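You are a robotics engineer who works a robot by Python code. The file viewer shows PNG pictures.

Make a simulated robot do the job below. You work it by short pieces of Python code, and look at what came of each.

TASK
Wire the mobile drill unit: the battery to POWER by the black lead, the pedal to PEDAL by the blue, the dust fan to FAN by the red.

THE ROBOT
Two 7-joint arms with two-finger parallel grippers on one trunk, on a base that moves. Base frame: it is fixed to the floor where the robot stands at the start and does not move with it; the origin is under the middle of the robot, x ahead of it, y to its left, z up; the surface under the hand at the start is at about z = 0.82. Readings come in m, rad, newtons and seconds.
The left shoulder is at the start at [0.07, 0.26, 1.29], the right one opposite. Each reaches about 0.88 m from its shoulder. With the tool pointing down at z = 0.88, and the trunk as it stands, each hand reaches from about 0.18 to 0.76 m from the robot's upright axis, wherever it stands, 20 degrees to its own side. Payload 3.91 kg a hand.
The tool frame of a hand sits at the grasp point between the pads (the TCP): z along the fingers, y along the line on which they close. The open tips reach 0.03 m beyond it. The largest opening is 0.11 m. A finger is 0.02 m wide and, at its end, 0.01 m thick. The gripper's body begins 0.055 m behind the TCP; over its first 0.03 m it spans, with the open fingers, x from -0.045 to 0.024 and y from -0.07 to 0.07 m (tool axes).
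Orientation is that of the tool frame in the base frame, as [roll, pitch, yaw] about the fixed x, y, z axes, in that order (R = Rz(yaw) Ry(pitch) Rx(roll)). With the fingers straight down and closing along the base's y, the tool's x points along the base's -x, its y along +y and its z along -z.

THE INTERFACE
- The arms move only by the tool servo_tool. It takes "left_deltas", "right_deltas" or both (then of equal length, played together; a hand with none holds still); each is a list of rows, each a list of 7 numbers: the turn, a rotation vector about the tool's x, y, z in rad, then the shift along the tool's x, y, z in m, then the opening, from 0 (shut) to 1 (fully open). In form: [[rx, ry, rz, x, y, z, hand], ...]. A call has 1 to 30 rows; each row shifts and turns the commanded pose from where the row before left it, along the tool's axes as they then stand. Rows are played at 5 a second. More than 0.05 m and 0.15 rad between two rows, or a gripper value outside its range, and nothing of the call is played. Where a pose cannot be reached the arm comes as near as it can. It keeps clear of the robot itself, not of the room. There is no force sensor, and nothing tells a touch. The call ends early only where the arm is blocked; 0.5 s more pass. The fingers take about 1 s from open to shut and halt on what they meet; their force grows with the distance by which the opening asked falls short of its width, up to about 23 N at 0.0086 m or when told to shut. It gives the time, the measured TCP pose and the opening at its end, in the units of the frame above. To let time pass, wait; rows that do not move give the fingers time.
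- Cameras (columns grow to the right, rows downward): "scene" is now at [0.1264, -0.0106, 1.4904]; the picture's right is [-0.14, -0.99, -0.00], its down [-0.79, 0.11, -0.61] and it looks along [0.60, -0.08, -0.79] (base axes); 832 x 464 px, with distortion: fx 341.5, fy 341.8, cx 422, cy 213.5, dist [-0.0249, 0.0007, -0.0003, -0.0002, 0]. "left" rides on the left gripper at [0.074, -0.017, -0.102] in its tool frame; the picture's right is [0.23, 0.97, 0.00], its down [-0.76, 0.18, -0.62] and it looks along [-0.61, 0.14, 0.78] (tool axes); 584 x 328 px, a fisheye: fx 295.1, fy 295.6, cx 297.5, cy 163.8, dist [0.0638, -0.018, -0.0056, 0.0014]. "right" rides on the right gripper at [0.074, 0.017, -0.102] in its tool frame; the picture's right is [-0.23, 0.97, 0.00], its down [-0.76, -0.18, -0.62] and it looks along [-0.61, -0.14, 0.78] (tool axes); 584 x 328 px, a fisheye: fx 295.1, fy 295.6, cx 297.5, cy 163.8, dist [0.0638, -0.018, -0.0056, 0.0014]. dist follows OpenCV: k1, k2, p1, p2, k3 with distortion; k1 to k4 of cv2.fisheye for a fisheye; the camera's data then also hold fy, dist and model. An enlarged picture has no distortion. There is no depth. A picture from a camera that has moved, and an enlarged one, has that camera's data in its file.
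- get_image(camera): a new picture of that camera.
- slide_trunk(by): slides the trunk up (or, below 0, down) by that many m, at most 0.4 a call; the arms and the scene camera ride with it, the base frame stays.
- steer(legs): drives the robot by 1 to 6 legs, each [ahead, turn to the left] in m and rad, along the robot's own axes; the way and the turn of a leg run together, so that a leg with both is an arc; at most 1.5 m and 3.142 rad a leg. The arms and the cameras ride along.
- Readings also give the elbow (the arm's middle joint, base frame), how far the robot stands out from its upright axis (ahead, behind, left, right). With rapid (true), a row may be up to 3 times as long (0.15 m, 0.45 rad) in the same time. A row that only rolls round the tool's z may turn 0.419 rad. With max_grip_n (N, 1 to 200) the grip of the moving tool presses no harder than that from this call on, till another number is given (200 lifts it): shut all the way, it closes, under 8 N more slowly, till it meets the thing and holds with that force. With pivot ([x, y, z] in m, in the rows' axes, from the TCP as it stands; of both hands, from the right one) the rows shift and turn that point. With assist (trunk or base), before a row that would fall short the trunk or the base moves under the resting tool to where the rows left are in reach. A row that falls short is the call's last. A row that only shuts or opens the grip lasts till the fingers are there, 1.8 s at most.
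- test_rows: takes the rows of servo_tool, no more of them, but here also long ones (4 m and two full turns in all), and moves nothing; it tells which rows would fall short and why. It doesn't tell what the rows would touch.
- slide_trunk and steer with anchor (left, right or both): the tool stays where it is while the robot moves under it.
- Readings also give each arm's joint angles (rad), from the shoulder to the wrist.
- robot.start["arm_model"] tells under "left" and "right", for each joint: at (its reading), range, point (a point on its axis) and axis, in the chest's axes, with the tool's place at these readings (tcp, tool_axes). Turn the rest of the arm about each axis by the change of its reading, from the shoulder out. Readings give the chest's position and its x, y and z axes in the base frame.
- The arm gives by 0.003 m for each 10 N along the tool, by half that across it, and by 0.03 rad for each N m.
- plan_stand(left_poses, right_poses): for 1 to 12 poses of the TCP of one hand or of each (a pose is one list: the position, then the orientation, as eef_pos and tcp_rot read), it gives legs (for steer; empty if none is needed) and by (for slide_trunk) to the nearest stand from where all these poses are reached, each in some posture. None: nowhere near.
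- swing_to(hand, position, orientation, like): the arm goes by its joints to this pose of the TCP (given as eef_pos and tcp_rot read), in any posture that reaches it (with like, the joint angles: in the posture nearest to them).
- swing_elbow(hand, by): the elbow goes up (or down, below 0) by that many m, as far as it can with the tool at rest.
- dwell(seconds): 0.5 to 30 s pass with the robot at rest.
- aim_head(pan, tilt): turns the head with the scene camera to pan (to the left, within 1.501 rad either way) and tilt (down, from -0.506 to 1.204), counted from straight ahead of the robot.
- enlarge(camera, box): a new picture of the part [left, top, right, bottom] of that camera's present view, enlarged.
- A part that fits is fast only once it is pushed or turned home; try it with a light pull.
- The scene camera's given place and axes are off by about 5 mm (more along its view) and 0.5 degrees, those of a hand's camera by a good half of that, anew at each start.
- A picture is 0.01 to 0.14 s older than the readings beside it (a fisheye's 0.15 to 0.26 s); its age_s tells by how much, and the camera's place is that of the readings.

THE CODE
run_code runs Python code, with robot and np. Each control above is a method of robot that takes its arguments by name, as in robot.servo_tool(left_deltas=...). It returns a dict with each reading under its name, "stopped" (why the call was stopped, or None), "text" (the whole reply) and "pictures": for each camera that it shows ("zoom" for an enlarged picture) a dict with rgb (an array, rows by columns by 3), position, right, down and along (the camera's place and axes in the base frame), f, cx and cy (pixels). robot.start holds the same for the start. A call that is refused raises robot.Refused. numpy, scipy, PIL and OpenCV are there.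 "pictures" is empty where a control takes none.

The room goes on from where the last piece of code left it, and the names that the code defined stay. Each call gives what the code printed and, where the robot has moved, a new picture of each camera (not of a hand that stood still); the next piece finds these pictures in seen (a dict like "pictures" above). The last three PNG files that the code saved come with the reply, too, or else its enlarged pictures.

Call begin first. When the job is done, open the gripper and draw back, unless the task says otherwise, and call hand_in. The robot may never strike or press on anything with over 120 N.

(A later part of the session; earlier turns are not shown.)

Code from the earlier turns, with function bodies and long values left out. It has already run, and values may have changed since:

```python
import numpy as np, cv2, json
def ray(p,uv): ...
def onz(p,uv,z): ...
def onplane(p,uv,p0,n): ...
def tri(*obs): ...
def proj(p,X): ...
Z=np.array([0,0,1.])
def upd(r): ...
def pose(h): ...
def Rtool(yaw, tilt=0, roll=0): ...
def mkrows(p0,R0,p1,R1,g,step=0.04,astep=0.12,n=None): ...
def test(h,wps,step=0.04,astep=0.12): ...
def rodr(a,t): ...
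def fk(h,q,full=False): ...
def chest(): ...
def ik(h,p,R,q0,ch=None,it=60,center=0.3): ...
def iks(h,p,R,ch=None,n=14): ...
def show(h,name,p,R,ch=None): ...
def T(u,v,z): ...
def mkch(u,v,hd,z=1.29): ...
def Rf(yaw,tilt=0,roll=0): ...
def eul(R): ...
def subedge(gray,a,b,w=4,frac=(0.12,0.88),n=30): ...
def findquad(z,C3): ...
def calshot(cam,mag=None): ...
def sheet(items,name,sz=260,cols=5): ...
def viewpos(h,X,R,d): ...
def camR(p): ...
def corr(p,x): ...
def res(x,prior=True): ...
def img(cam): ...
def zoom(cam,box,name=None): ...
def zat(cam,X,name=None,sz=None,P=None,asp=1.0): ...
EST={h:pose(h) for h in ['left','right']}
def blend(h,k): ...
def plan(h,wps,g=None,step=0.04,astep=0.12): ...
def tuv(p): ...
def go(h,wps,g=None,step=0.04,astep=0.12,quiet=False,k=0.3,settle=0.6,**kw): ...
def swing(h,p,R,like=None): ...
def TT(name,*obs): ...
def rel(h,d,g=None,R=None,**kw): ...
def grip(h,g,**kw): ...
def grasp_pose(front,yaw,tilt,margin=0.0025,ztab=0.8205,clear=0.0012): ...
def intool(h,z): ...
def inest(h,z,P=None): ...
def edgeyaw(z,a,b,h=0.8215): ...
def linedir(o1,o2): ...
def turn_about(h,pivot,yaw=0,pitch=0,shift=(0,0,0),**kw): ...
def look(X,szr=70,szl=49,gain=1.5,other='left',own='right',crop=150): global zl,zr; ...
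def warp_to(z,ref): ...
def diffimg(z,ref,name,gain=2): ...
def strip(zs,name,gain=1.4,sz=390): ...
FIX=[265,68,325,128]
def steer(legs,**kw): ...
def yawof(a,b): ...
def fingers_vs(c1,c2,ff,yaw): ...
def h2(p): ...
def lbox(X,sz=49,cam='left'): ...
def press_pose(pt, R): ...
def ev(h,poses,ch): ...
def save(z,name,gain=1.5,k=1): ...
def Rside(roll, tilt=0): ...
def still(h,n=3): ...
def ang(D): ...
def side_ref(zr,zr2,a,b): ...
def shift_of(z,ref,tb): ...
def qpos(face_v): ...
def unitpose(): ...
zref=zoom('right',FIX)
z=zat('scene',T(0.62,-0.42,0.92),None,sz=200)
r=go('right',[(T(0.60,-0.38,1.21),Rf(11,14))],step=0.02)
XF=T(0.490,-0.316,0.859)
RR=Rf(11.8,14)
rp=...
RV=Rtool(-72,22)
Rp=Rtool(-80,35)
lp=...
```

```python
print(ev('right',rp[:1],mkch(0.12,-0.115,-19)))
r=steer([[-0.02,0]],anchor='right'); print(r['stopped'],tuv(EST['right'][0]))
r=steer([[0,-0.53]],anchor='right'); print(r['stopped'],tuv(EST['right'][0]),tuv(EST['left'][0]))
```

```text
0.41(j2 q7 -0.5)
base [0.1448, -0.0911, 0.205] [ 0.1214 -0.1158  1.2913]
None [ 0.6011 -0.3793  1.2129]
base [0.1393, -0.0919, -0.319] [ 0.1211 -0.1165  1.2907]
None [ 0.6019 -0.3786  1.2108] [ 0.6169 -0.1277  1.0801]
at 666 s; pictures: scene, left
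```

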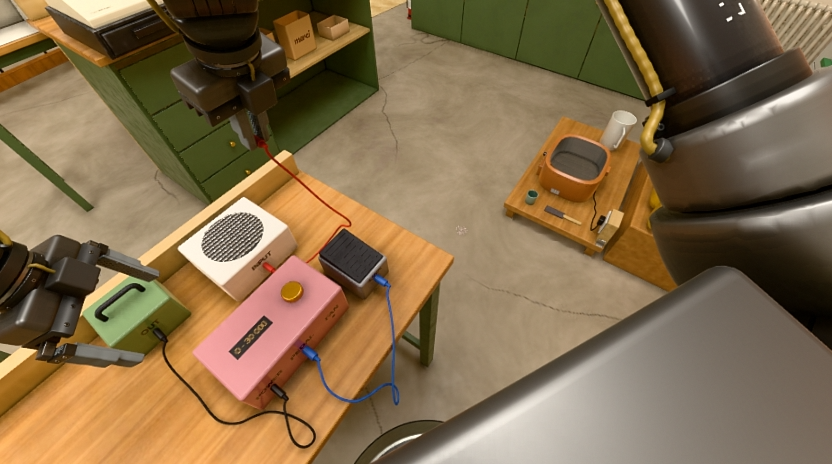

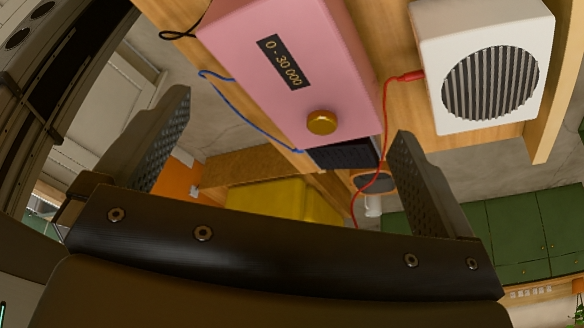

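```python
r=steer([[-0.095,0]],anchor='right'); print(r['stopped'],tuv(EST['right'][0]),tuv(EST['left'][0]))
upd(robot.aim_head(pan=-0.05,tilt=0.90)); upd(robot.dwell(seconds=0.6))
for h in EST: EST[h]=pose(h)
try: unitpose()
except Exception as e: print(e)
z=zat('scene',T(0.55,-0.38,0.95),None,sz=260); save(z,'a.png',1.2)
```

```text
base [0.0495, -0.0614, -0.321] [ 0.0405 -0.0708  1.2919]
None [ 0.6037 -0.3792  1.211 ] [ 0.5356 -0.082   1.0791]
display shift mm [0.6 2.  0. ] yaw 11.9
at 671 s; pictures: scene, left, a.png
```

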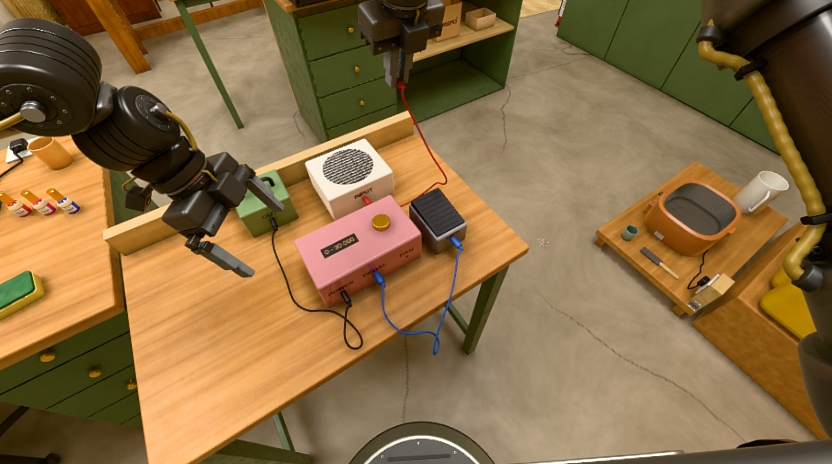

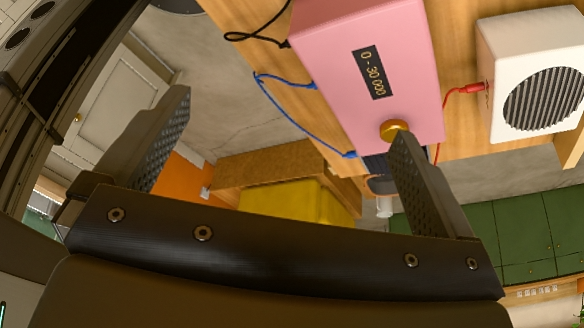

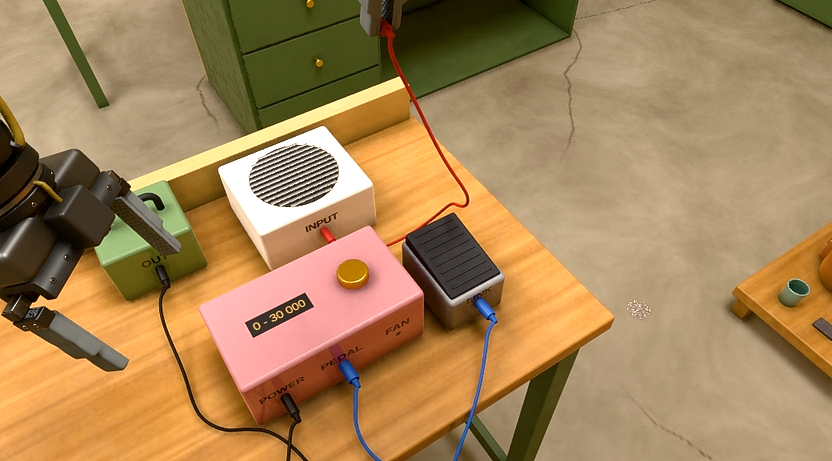

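```python
go('right',[(T(0.50,-0.365,1.19),RR),(T(0.42,-0.36,1.14),RR)],step=0.02)
z=zat('scene',T(0.50,-0.38,0.98),None,sz=260); save(z,'a.png',1.2)
P=img('left'); save(P,'b.png',1.3,2)
```

```text
right uvz [ 0.4234 -0.3605  1.1418] err mm [ 3.4 -0.5  1.8] ang [-0.15 -0.01  0.08] w 0.0108 q [ 2.12  0.24 -1.91  2.05 -1.07  0.14 -0.28]
at 674 s; pictures: scene, right, a.png, b.png
```

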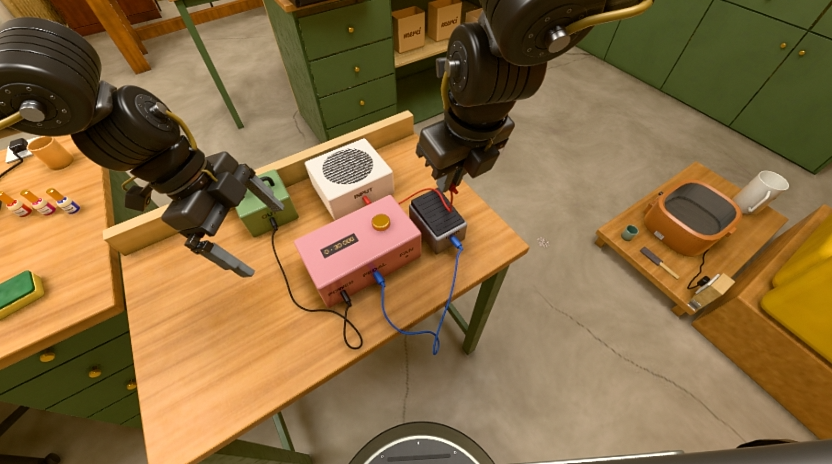

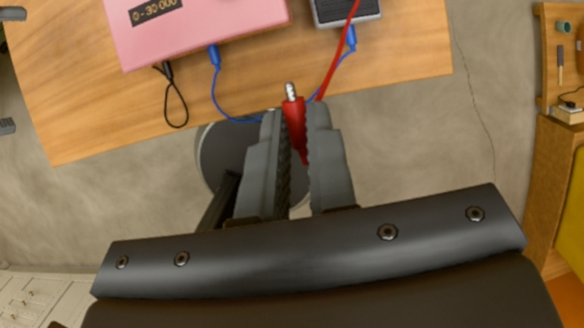

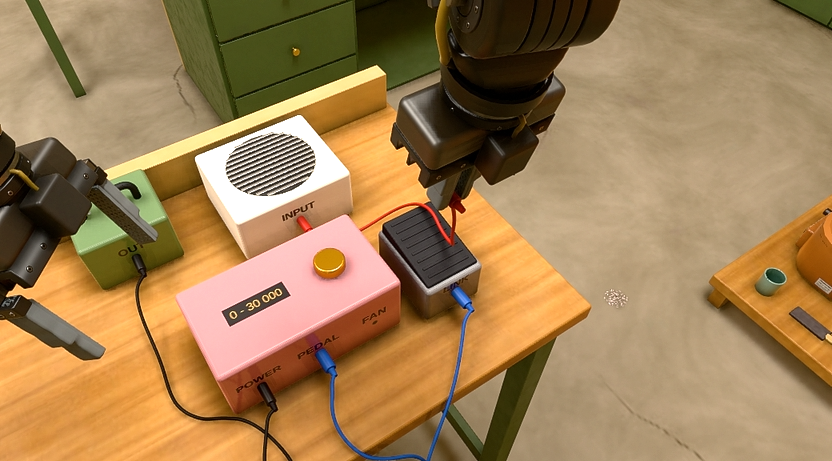

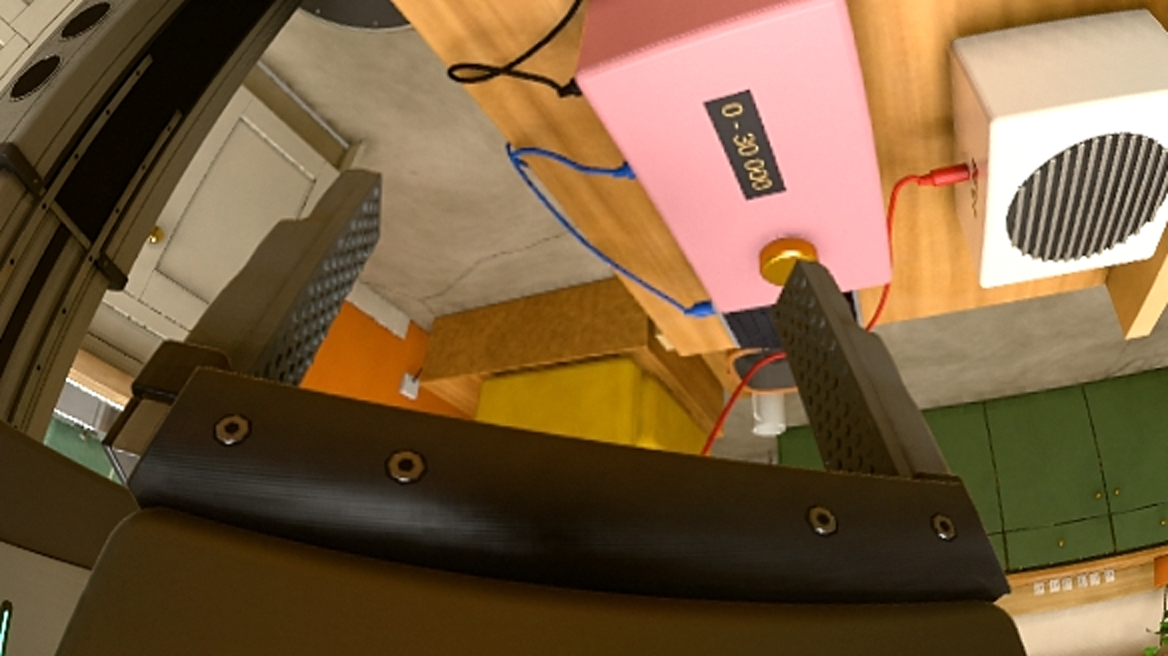

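```python
go('right',[(T(0.35,-0.34,1.07),RR)],step=0.015)
z=zat('scene',T(0.48,-0.36,0.95),None,sz=220); save(z,'a.png',1.2); zS=z
P=img('left'); save(P,'b.png',1.3,2); PL=P
```

```text
right uvz [ 0.3511 -0.3398  1.0707] err mm [1.1 0.2 0.7] ang [-0.15 -0.01  0.08] w 0.0108 q [ 2.01  0.2  -1.96  2.34 -1.06 -0.13 -0.02]
at 677 s; pictures: scene, right, a.png, b.png
```

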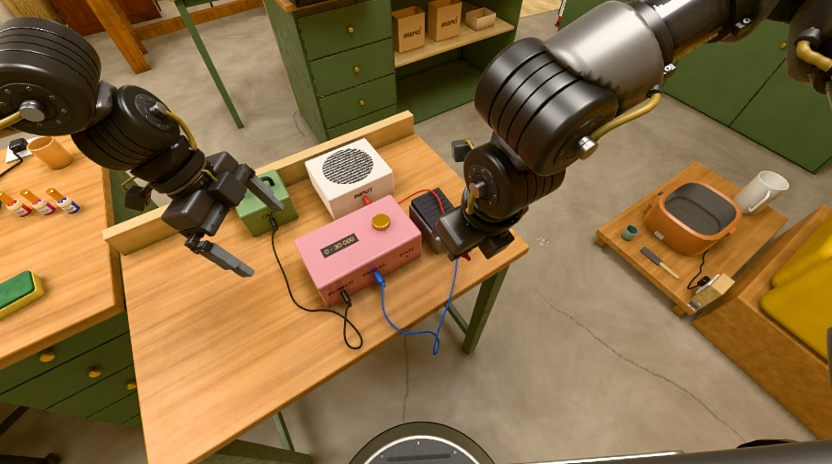

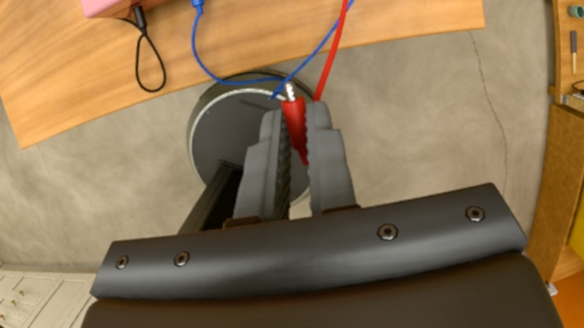

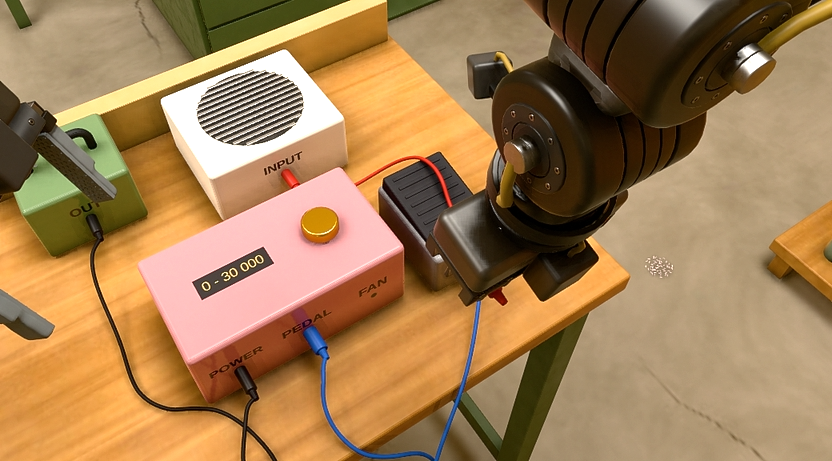

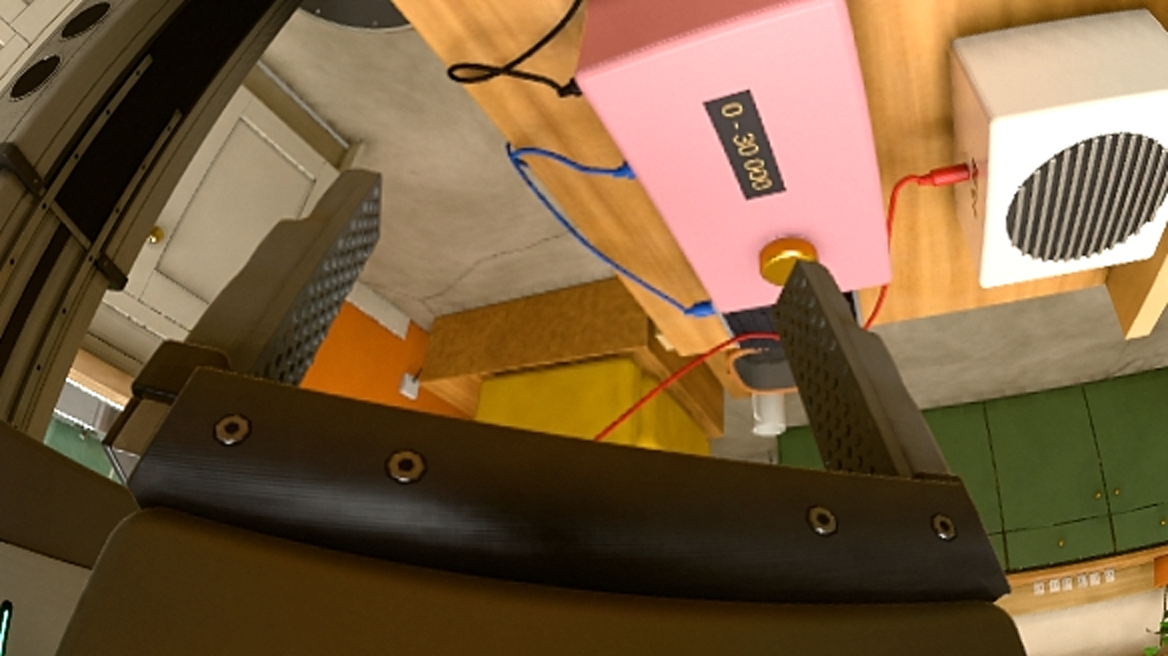

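```python
Rl=Rtool(-90,40)
pl=T(0.50,-0.10,1.08)
print(ev('left',[(pl,Rl)],chest()))
test('left',[(pl,Rl)])
go('left',[(pl,Rl)])
P=img('left'); save(P,'b.png',1.3,2); PL=P
```

```text
0.12(j4 q7  1.6)
5 every row is in reach
left uvz [ 0.5011 -0.0993  1.0808] err mm [1.1 0.7 0.8] ang [-0.16  0.03  0.05] w 0.1097 q [ 1.53  1.09 -1.53  2.39 -0.88 -0.04  1.61]
at 679 s; pictures: scene, left, b.png
```

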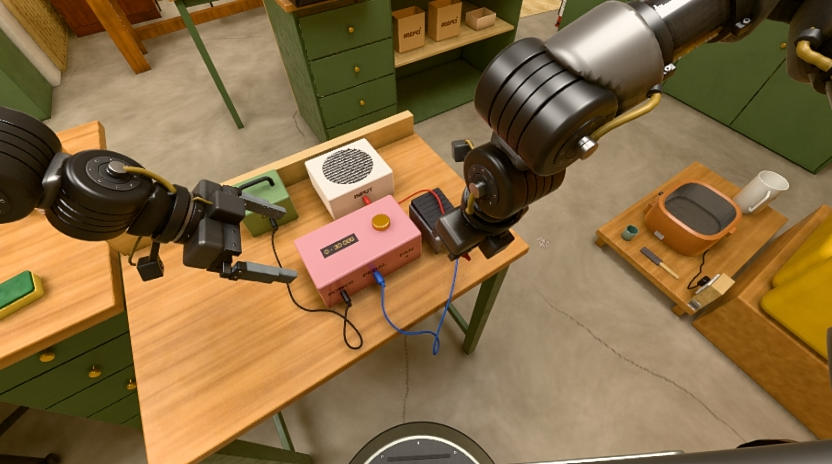

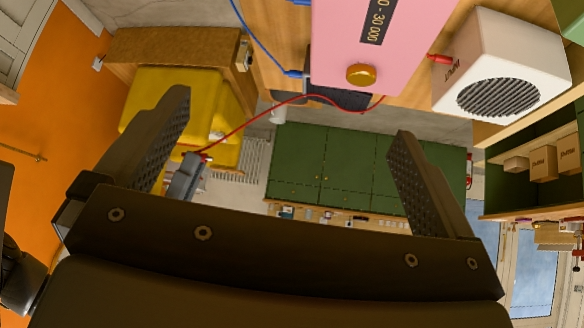

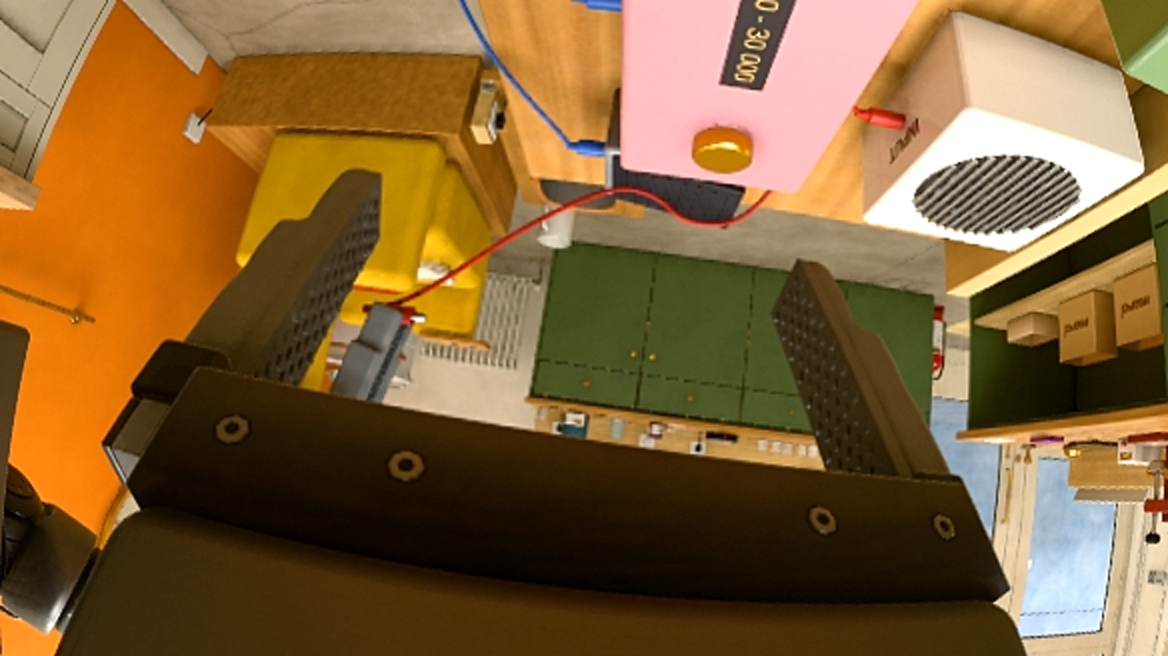

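```python
zl=zoom('left',[160,40,420,186]); save(zl,'a.png',1.3,2)
zS=zat('scene',T(0.53,-0.40,0.92),None,sz=130); save(zS,'b.png',1.2)
def redpts(z,thr=2.2):
    a=z['rgb'].astype(float); m=(a[...,0]>110)&(a[...,0]>thr*a[...,1])&(a[...,0]>thr*a[...,2])&(a[...,1]<70)
    ys,xs=np.nonzero(m); return np.stack([xs,ys],1)
A=redpts(zS); B=redpts(zl); print(len(A),len(B))
A=A[::max(1,len(A)//60)]; B=B[::max(1,len(B)//600)]
RB=[ray(zl,b) for b in B]; ob=RB[0][0]; DB=np.array([r[1] for r in RB])
out=[]
for a in A:
    o,d=ray(zS,a); n=np.cross(d,DB); n/=np.linalg.norm(n,axis=1)[:,None]; e=np.abs(n@(o-ob)); i=e.argmin()
    if e[i]<0.002:
        X,_=tri((zS,a),(zl,B[i])); out.append(tuv(X))
out=np.array(out); print(out[np.argsort(out[:,0])].round(3))
```

```text
9768 1840
[[ 0.342 -0.345  1.026]
 [ 0.379 -0.238  1.048]
 [ 0.379 -0.232  1.05 ]
 [ 0.381 -0.24   1.049]
 [ 0.382 -0.242  1.049]
 [ 0.383 -0.248  1.046]
 [ 0.384 -0.222  1.052]
 [ 0.384 -0.241  1.048]
 [ 0.385 -0.229  1.051]
 [ 0.386 -0.22   1.053]
 [ 0.388 -0.22   1.053]
 [ 0.389 -0.238  1.05 ]
 [ 0.391 -0.249  1.046]
 [ 0.391 -0.24   1.048]
 [ 0.391 -0.229  1.052]
 [ 0.392 -0.239  1.049]
 [ 0.394 -0.215  1.054]
 [ 0.395 -0.219  1.054]
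 [ 0.395 -0.244  1.048]
 [ 0.395 -0.208  1.057]
 [ 0.395 -0.267  1.058]
 [ 0.395 -0.234  1.051]
 [ 0.396 -0.248  1.046]
 [ 0.396 -0.214  1.055]
 [ 0.396 -0.197  1.058]
 [ 0.397 -0.237  1.05 ]
 [ 0.397 -0.248  1.048]
 [ 0.397 -0.246  1.047]
 [ 0.398 -0.22   1.054]
 [ 0.398 -0.199  1.059]
 [ 0.4   -0.221  1.053]
 [ 0.401 -0.211  1.056]
 [ 0.401 -0.226  1.053]
 [ 0.402 -0.236  1.05 ]
 [ 0.402 -0.258  1.044]
 [ 0.407 -0.244  1.047]
 [ 0.408 -0.266  1.035]
 [ 0.409 -0.255  1.04 ]
 [ 0.41  -0.267  1.035]
 [ 0.42  -0.299  1.008]
 [ 0.425 -0.28   1.012]
 [ 0.437 -0.309  0.985]
 [ 0.527 -0.431  0.9  ]
 [ 0.55  -0.436  0.908]
 [ 0.557 -0.342  0.952]
 [ 0.56  -0.351  0.947]
 [ 0.571 -0.374  0.934]
 [ 0.582 -0.399  0.922]
 [ 0.601 -0.432  0.896]
 [ 0.609 -0.421  0.89 ]]
at 679 s; pictures: a.png, b.png
```

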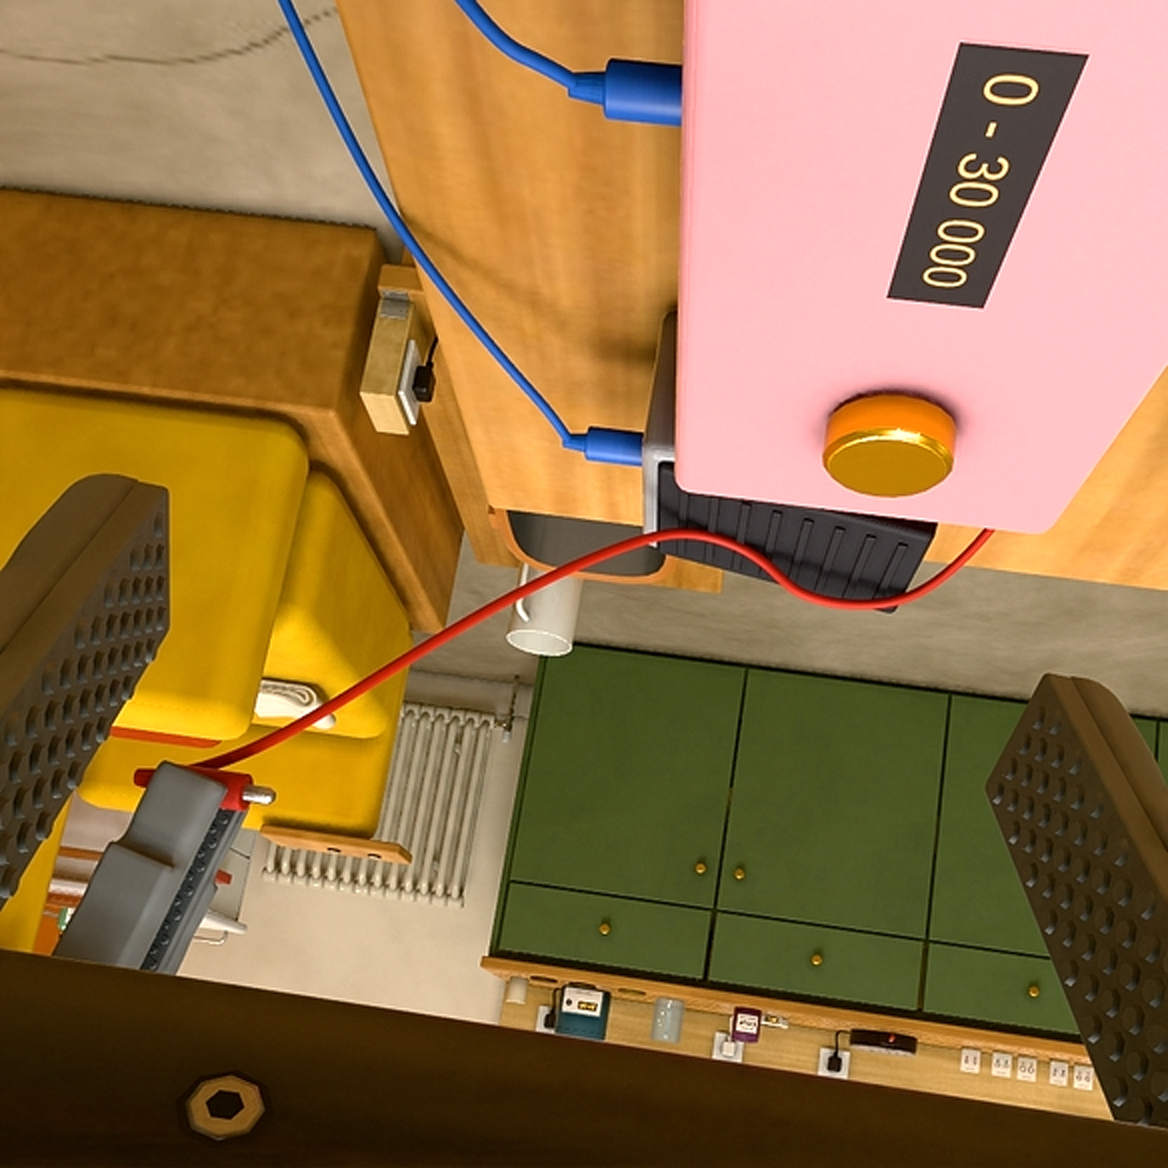

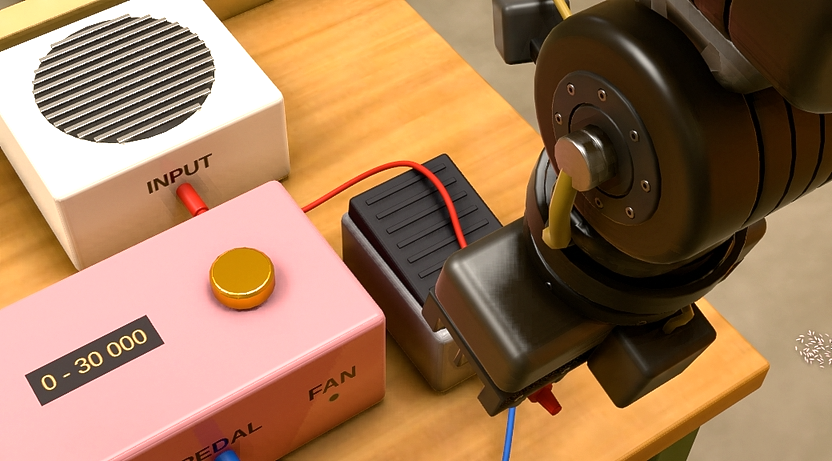

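```python
wp=[(T(0.37,-0.32,1.13),RR),(T(0.39,-0.31,1.18),RR)]
print(ev('right',wp,chest())); test('right',wp)
go('right',wp,step=0.012)
zl=zoom('left',[150,30,450,250]); save(zl,'a.png',1.3,2)
zS=zat('scene',T(0.56,-0.37,0.90),None,sz=130); save(zS,'b.png',1.2)
```

```text
0.25(j4 q7 -0.0)  0.35(j4 q7 -0.1)
4 every row is in reach
right uvz [ 0.3901 -0.3113  1.1826] err mm [ 0.1 -1.3  2.6] ang [-0.15 -0.01  0.08] w 0.0108 q [ 2.22  0.18 -1.8   2.17 -1.09  0.22 -0.07]
at 682 s; pictures: scene, right, a.png, b.png
```

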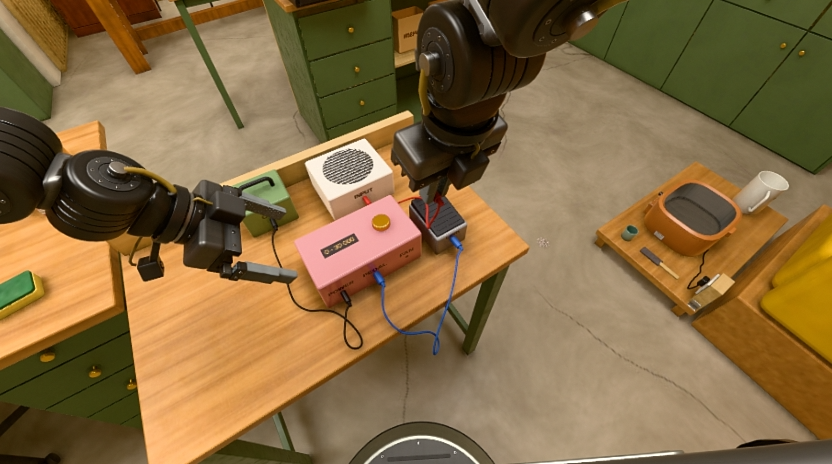

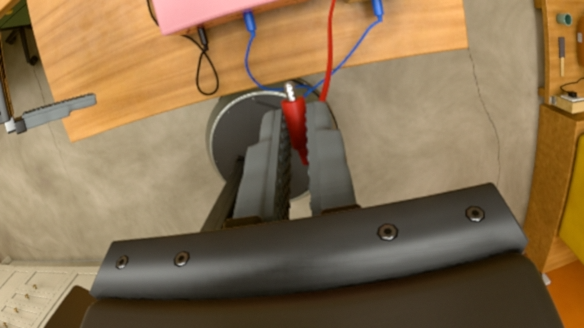

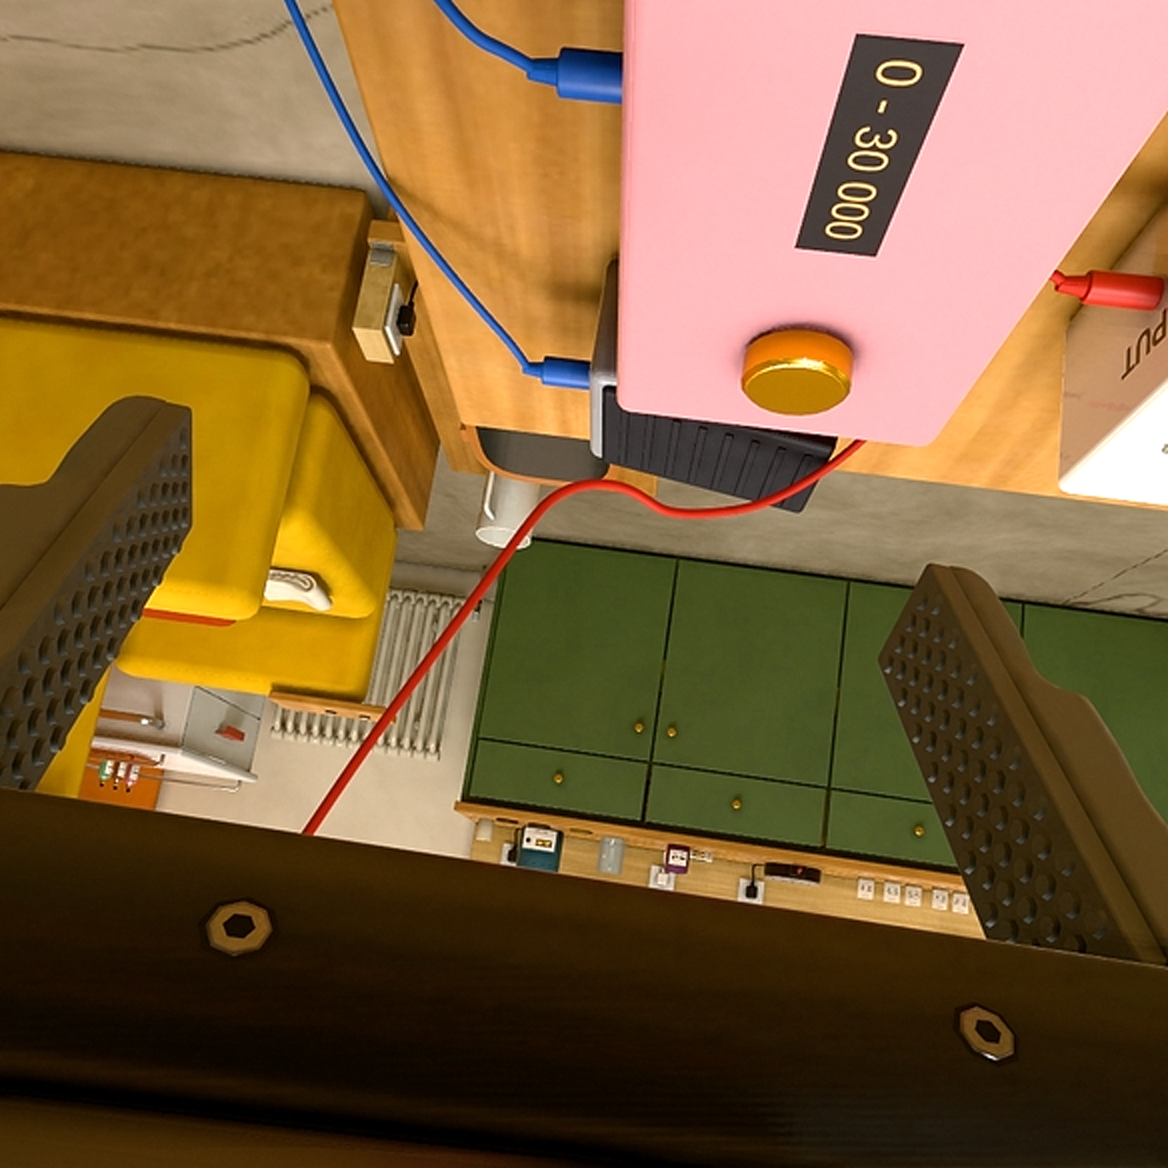

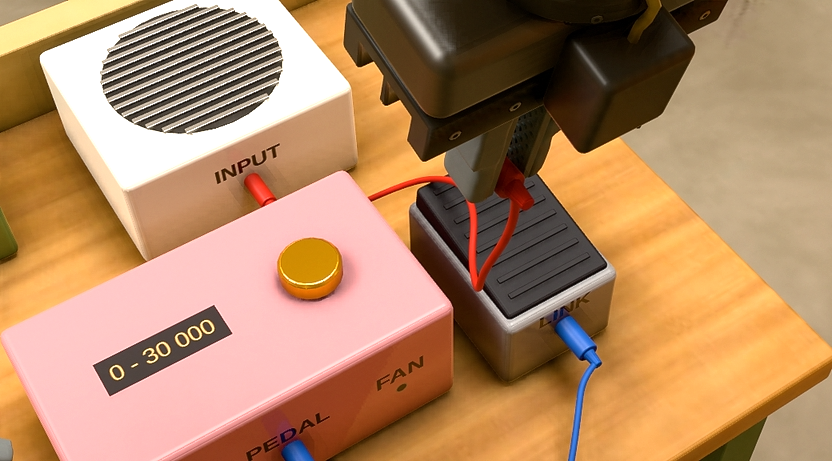

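```python
def dens(p,n=30):
    p=np.array(p,float); return np.vstack([np.linspace(p[i],p[i+1],n,endpoint=False) for i in range(len(p)-1)]+[p[-1:]])
def cord3d(z1,p1,z2,p2):
    B=dens(p2); RB=[ray(z2,b) for b in B]; ob=RB[0][0]; DB=np.array([r[1] for r in RB])
    for a in p1:
        o,d=ray(z1,a); n=np.cross(d,DB); n/=np.linalg.norm(n,axis=1)[:,None]; e=n@(o-ob)
        idx=list(np.nonzero(e[:-1]*e[1:]<0)[0]) or [np.abs(e).argmin()]
        print(a,[tuv(tri((z1,a),(z2,B[i]))[0]).round(3).tolist() for i in idx], round(np.abs(e).min()*1000,1))
pL=np.array([(860,442),(820,473),(780,497),(730,511),(690,513),(660,505),(630,491),(600,484),(570,490),(545,510),(520,540),(470,610),(400,700),(310,832)])/2
pS=[(372,199),(400,186),(430,179),(455,182),(473,205),(474,240),(474,270),(479,289),(490,265),(505,238),(515,210)]
cord3d(zS,pS,zl,pL)
```

```text
(372, 199) [[0.56, -0.341, 0.947]] 0.1
(400, 186) [[0.578, -0.37, 0.923]] 0.1
(430, 179) [[0.579, -0.392, 0.916]] 0.0
(455, 182) [[0.562, -0.4, 0.924]] 0.1
(473, 205) [[0.533, -0.394, 0.936]] 0.1
(474, 240) [[0.509, -0.379, 0.939], [0.423, -0.322, 1.07]] 0.0
(474, 270) [[0.49, -0.366, 0.94], [0.452, -0.341, 1.0]] 0.0
(479, 289) [[0.468, -0.355, 0.958]] 3.1
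(490, 265) [[0.491, -0.378, 0.935], [0.448, -0.348, 1.004]] 0.0
(505, 238) [[0.506, -0.399, 0.929], [0.422, -0.338, 1.061]] 0.1
(515, 210) [[0.523, -0.417, 0.926]] 0.0
at 682 s; pictures: none, as the robot has not moved
```

```python
wp=[(T(0.35,-0.28,1.14),RR),(T(0.32,-0.28,1.09),RR),(T(0.29,-0.29,1.03),RR),(T(0.28,-0.31,0.96),RR),(T(0.28,-0.33,0.91),RR)]
print(ev('right',wp,chest()))
for d in [0.03,0.05]:
    c=mkch(0.0405-d*np.cos(np.radians(29.3)),-0.0708+d*np.sin(np.radians(29.3)),-18.4)
    print(d); print(ev('right',wp,c)); print(ev('right',rp[-2:],c)); print(ev('left',lp,c))
```

```text
0.19(j4 q7  0.1)  0.07(j4 q7  0.3)   --               0.05(j4 q7  0.3)  0.15(j4 q7  0.1)
0.03
 0.28(j4 q7  0.0)  0.16(j4 q7  0.1)  0.08(j4 q7  0.2)  0.13(j4 q7  0.1)  0.23(j4 q7 -0.1)
 0.45(j5 q7 -0.5)  0.45(j2 q7 -0.6)
 0.23(j4 q7  2.3)  0.75(j3 q7  1.5)  0.50(j2 q7 -0.1)
0.05
 0.34(j5 q7 -0.1)  0.22(j4 q7  0.0)  0.14(j4 q7  0.1)  0.19(j4 q7 -0.0)  0.29(j4 q7 -0.2)
 0.46(j5 q7 -0.6)  0.45(j2 q7 -0.7)
 0.30(j4 q7  2.2)  0.74(j3 q7  1.5)  0.43(j2 q7 -0.1)
at 682 s; pictures: none, as the robot has not moved
```

```python
r=steer([[-0.05,0]],anchor='right'); print(r['stopped'],tuv(EST['right'][0]),tuv(EST['left'][0]))
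rel('left',(0.04,0.02,0.0),step=0.02)
go('right',wp[:2],step=0.012)
zl=zoom('left',[150,30,450,250]); save(zl,'a.png',1.3,1)
zS=zat('scene',T(0.53,-0.35,0.90),None,sz=150); save(zS,'b.png',1.2)
```

```text
base [0.0051, -0.044, -0.322] [-0.0039 -0.0456  1.2908]
None [ 0.3878 -0.3096  1.1823] [ 0.4572 -0.0752  1.0811]
left uvz [ 0.4961 -0.0547  1.0828] err mm [-1.1  0.5  1.7] ang [0. 0. 0.] w 0.1097 q [ 1.52  1.15 -1.52  2.27 -0.89  0.07  1.46]
right uvz [ 0.3196 -0.2804  1.0896] err mm [-0.4 -0.4 -0.4] ang [-0.25 -0.03  0.05] w 0.0108 q [ 2.05  0.11 -1.91  2.29 -1.07 -0.06  0.05]
at 690 s; pictures: scene, right, left, a.png, b.png
```

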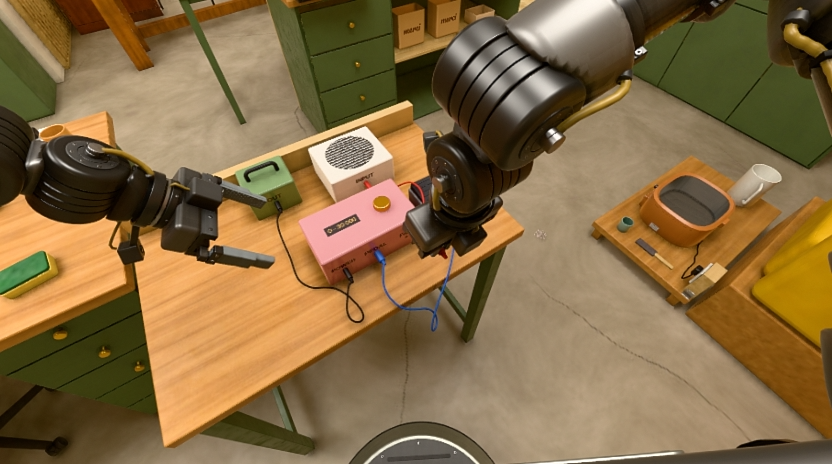

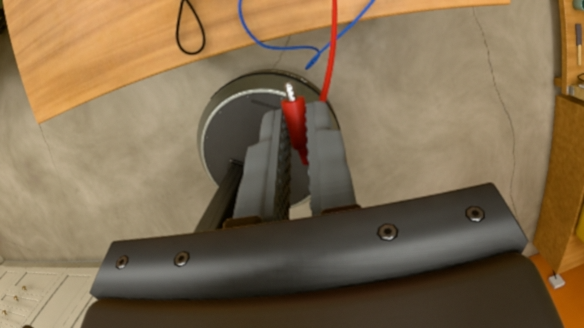

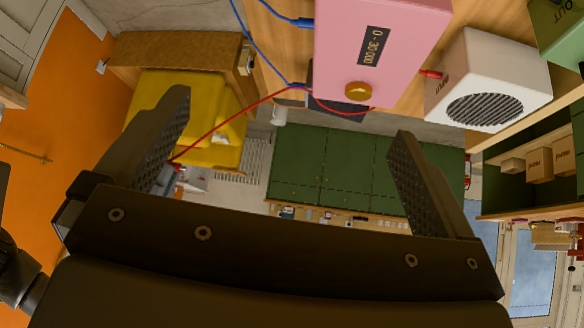

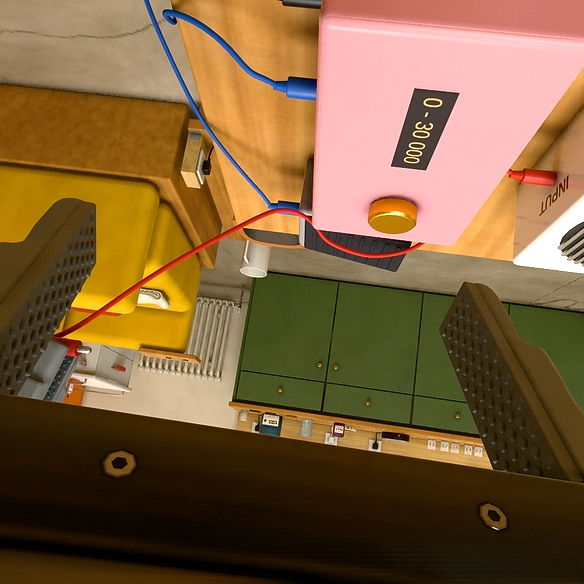

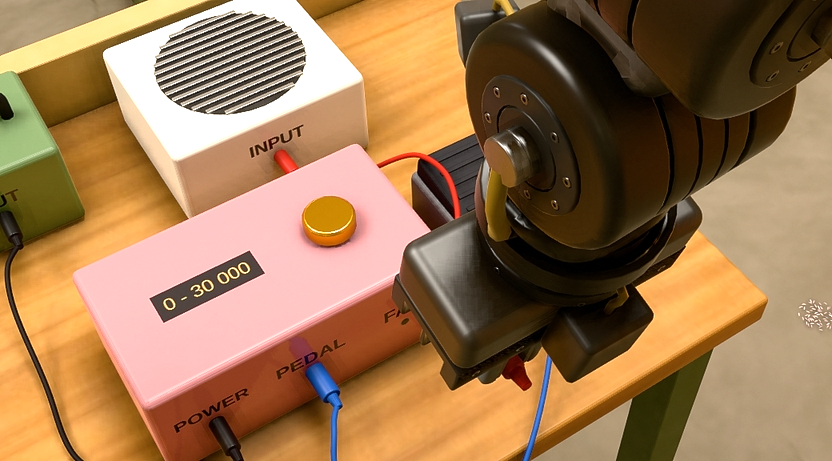

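```python
go('right',[(T(0.28,-0.285,1.03),RR)],step=0.01)
zl=zoom('left',[150,30,450,250]); save(zl,'a.png',1.3,1)
zS=zat('scene',T(0.53,-0.35,0.90),None,sz=150); save(zS,'b.png',1.2)
z=zoom('right',FIX); strip([zref,z],'c.png')
```

```text
right uvz [ 0.2798 -0.2862  1.0299] err mm [-0.2 -1.2 -0.1] ang [-0.15 -0.01  0.2 ] w 0.0108 q [ 1.92  0.08 -2.    2.41 -1.09 -0.29  0.15]
at 693 s; pictures: scene, right, a.png, b.png, c.png
```

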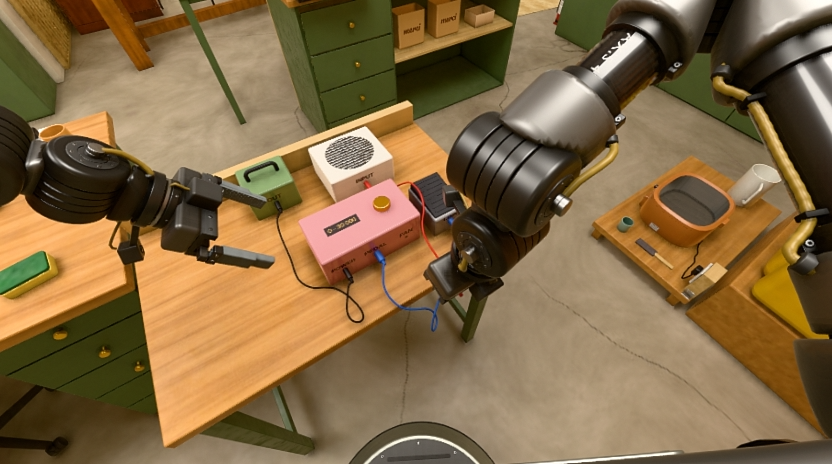

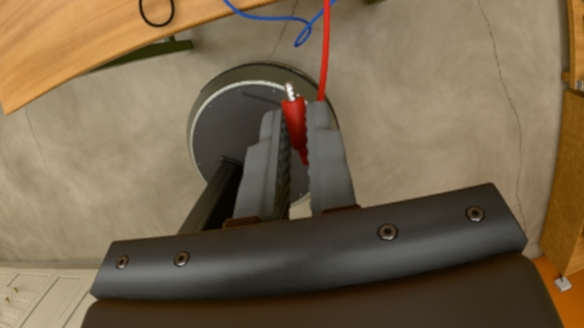

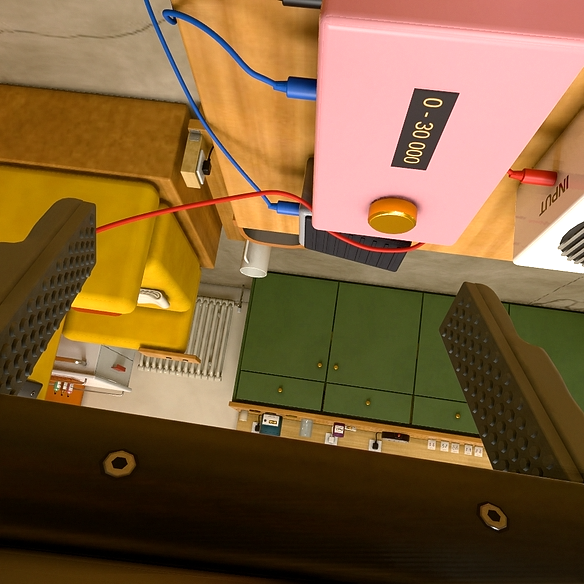

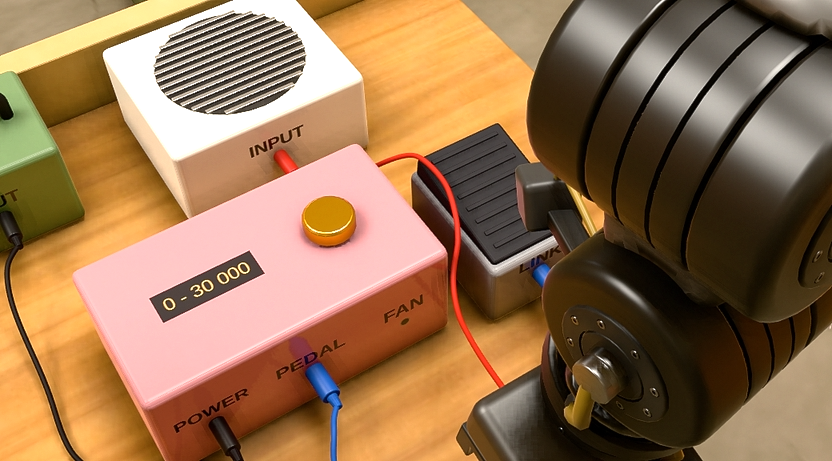

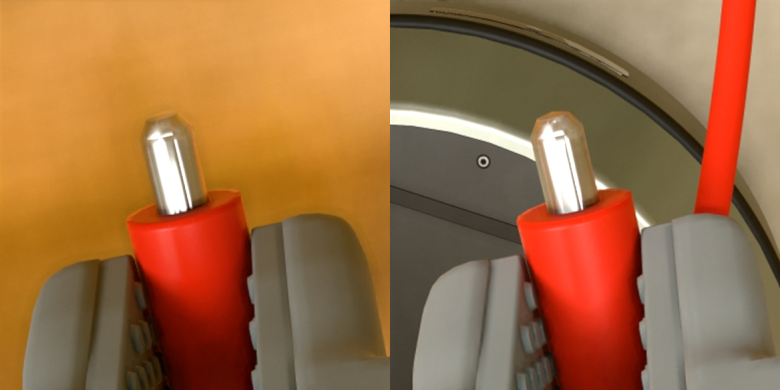

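```python
w=[(T(0.265,-0.30,0.97),RR),(T(0.26,-0.315,0.915),RR)]
print(ev('right',w,chest())); test('right',w)
go('right',w,step=0.01)
zl=zoom('left',[150,0,450,220]); save(zl,'a.png',1.3,1)
zS=zat('scene',T(0.50,-0.35,0.88),None,sz=170); save(zS,'b.png',1.2)
```

```text
0.13(j4 q7  0.1)  0.21(j4 q7 -0.1)
4 every row is in reach
right uvz [ 0.259  -0.3147  0.9132] err mm [-1.   0.3 -1.8] ang [-0.15 -0.01  0.08] w 0.0108 q [ 1.59  0.16 -2.2   2.28 -1.04 -0.63 -0.09]
at 696 s; pictures: scene, right, a.png, b.png
```

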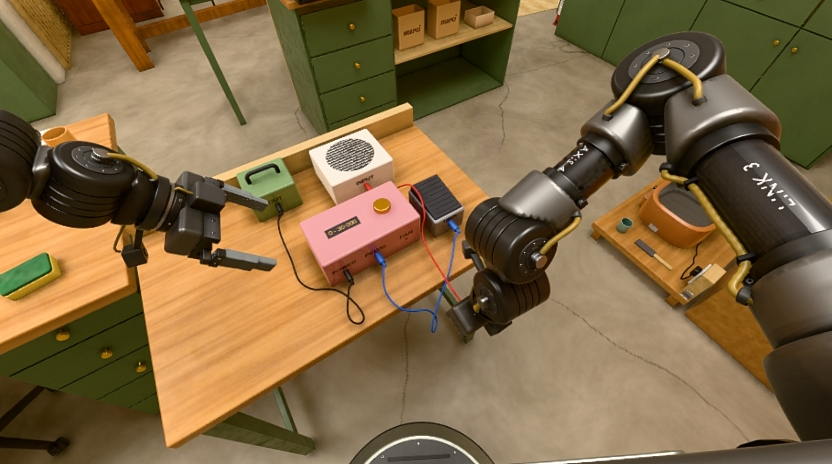

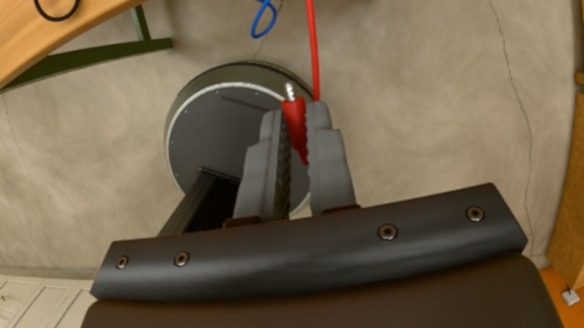

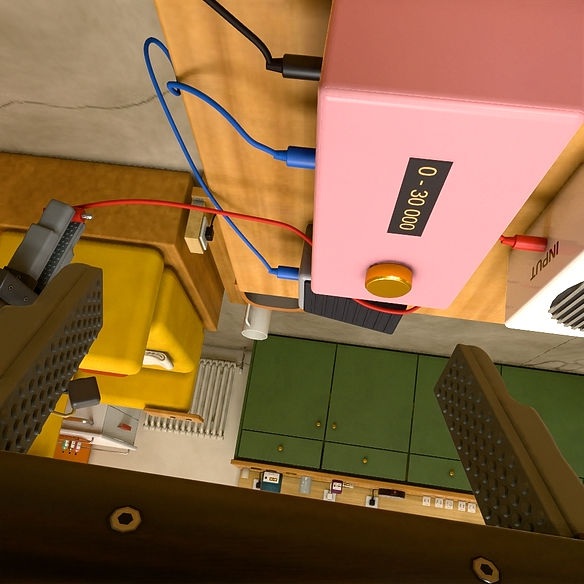

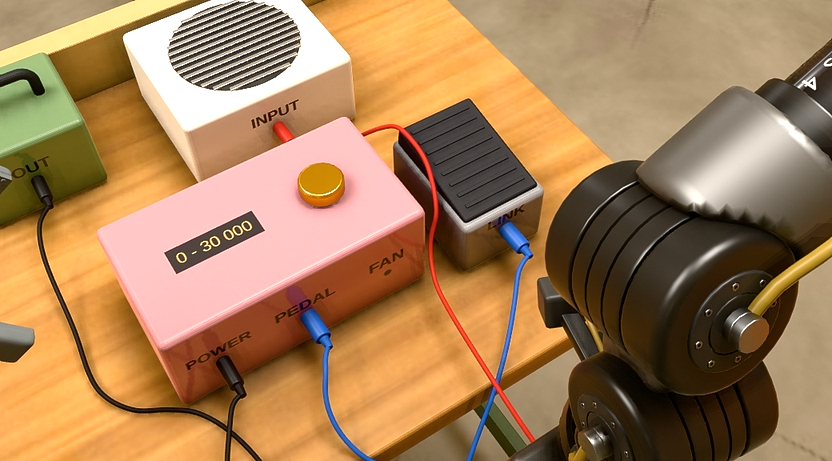

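```python
zs0=zat('scene',T(0.57,-0.37,0.89),None,sz=80)
w=[(T(0.245,-0.305,0.895),RR)]
print(ev('right',w,chest())); test('right',w)
go('right',w,step=0.004)
zs1=zat('scene',T(0.57,-0.37,0.89),None,sz=80)
save(zs0,'a.png',1.2); save(zs1,'b.png',1.2)
```

```text
0.23(j4 q7 -0.0)
1 every row is in reach
right uvz [ 0.2471 -0.3036  0.8936] err mm [ 2.1  1.4 -1.4] ang [-0.15 -0.01  0.08] w 0.0108 q [ 1.53  0.12 -2.23  2.28 -1.05 -0.69 -0.05]
at 699 s; pictures: scene, right, a.png, b.png
```

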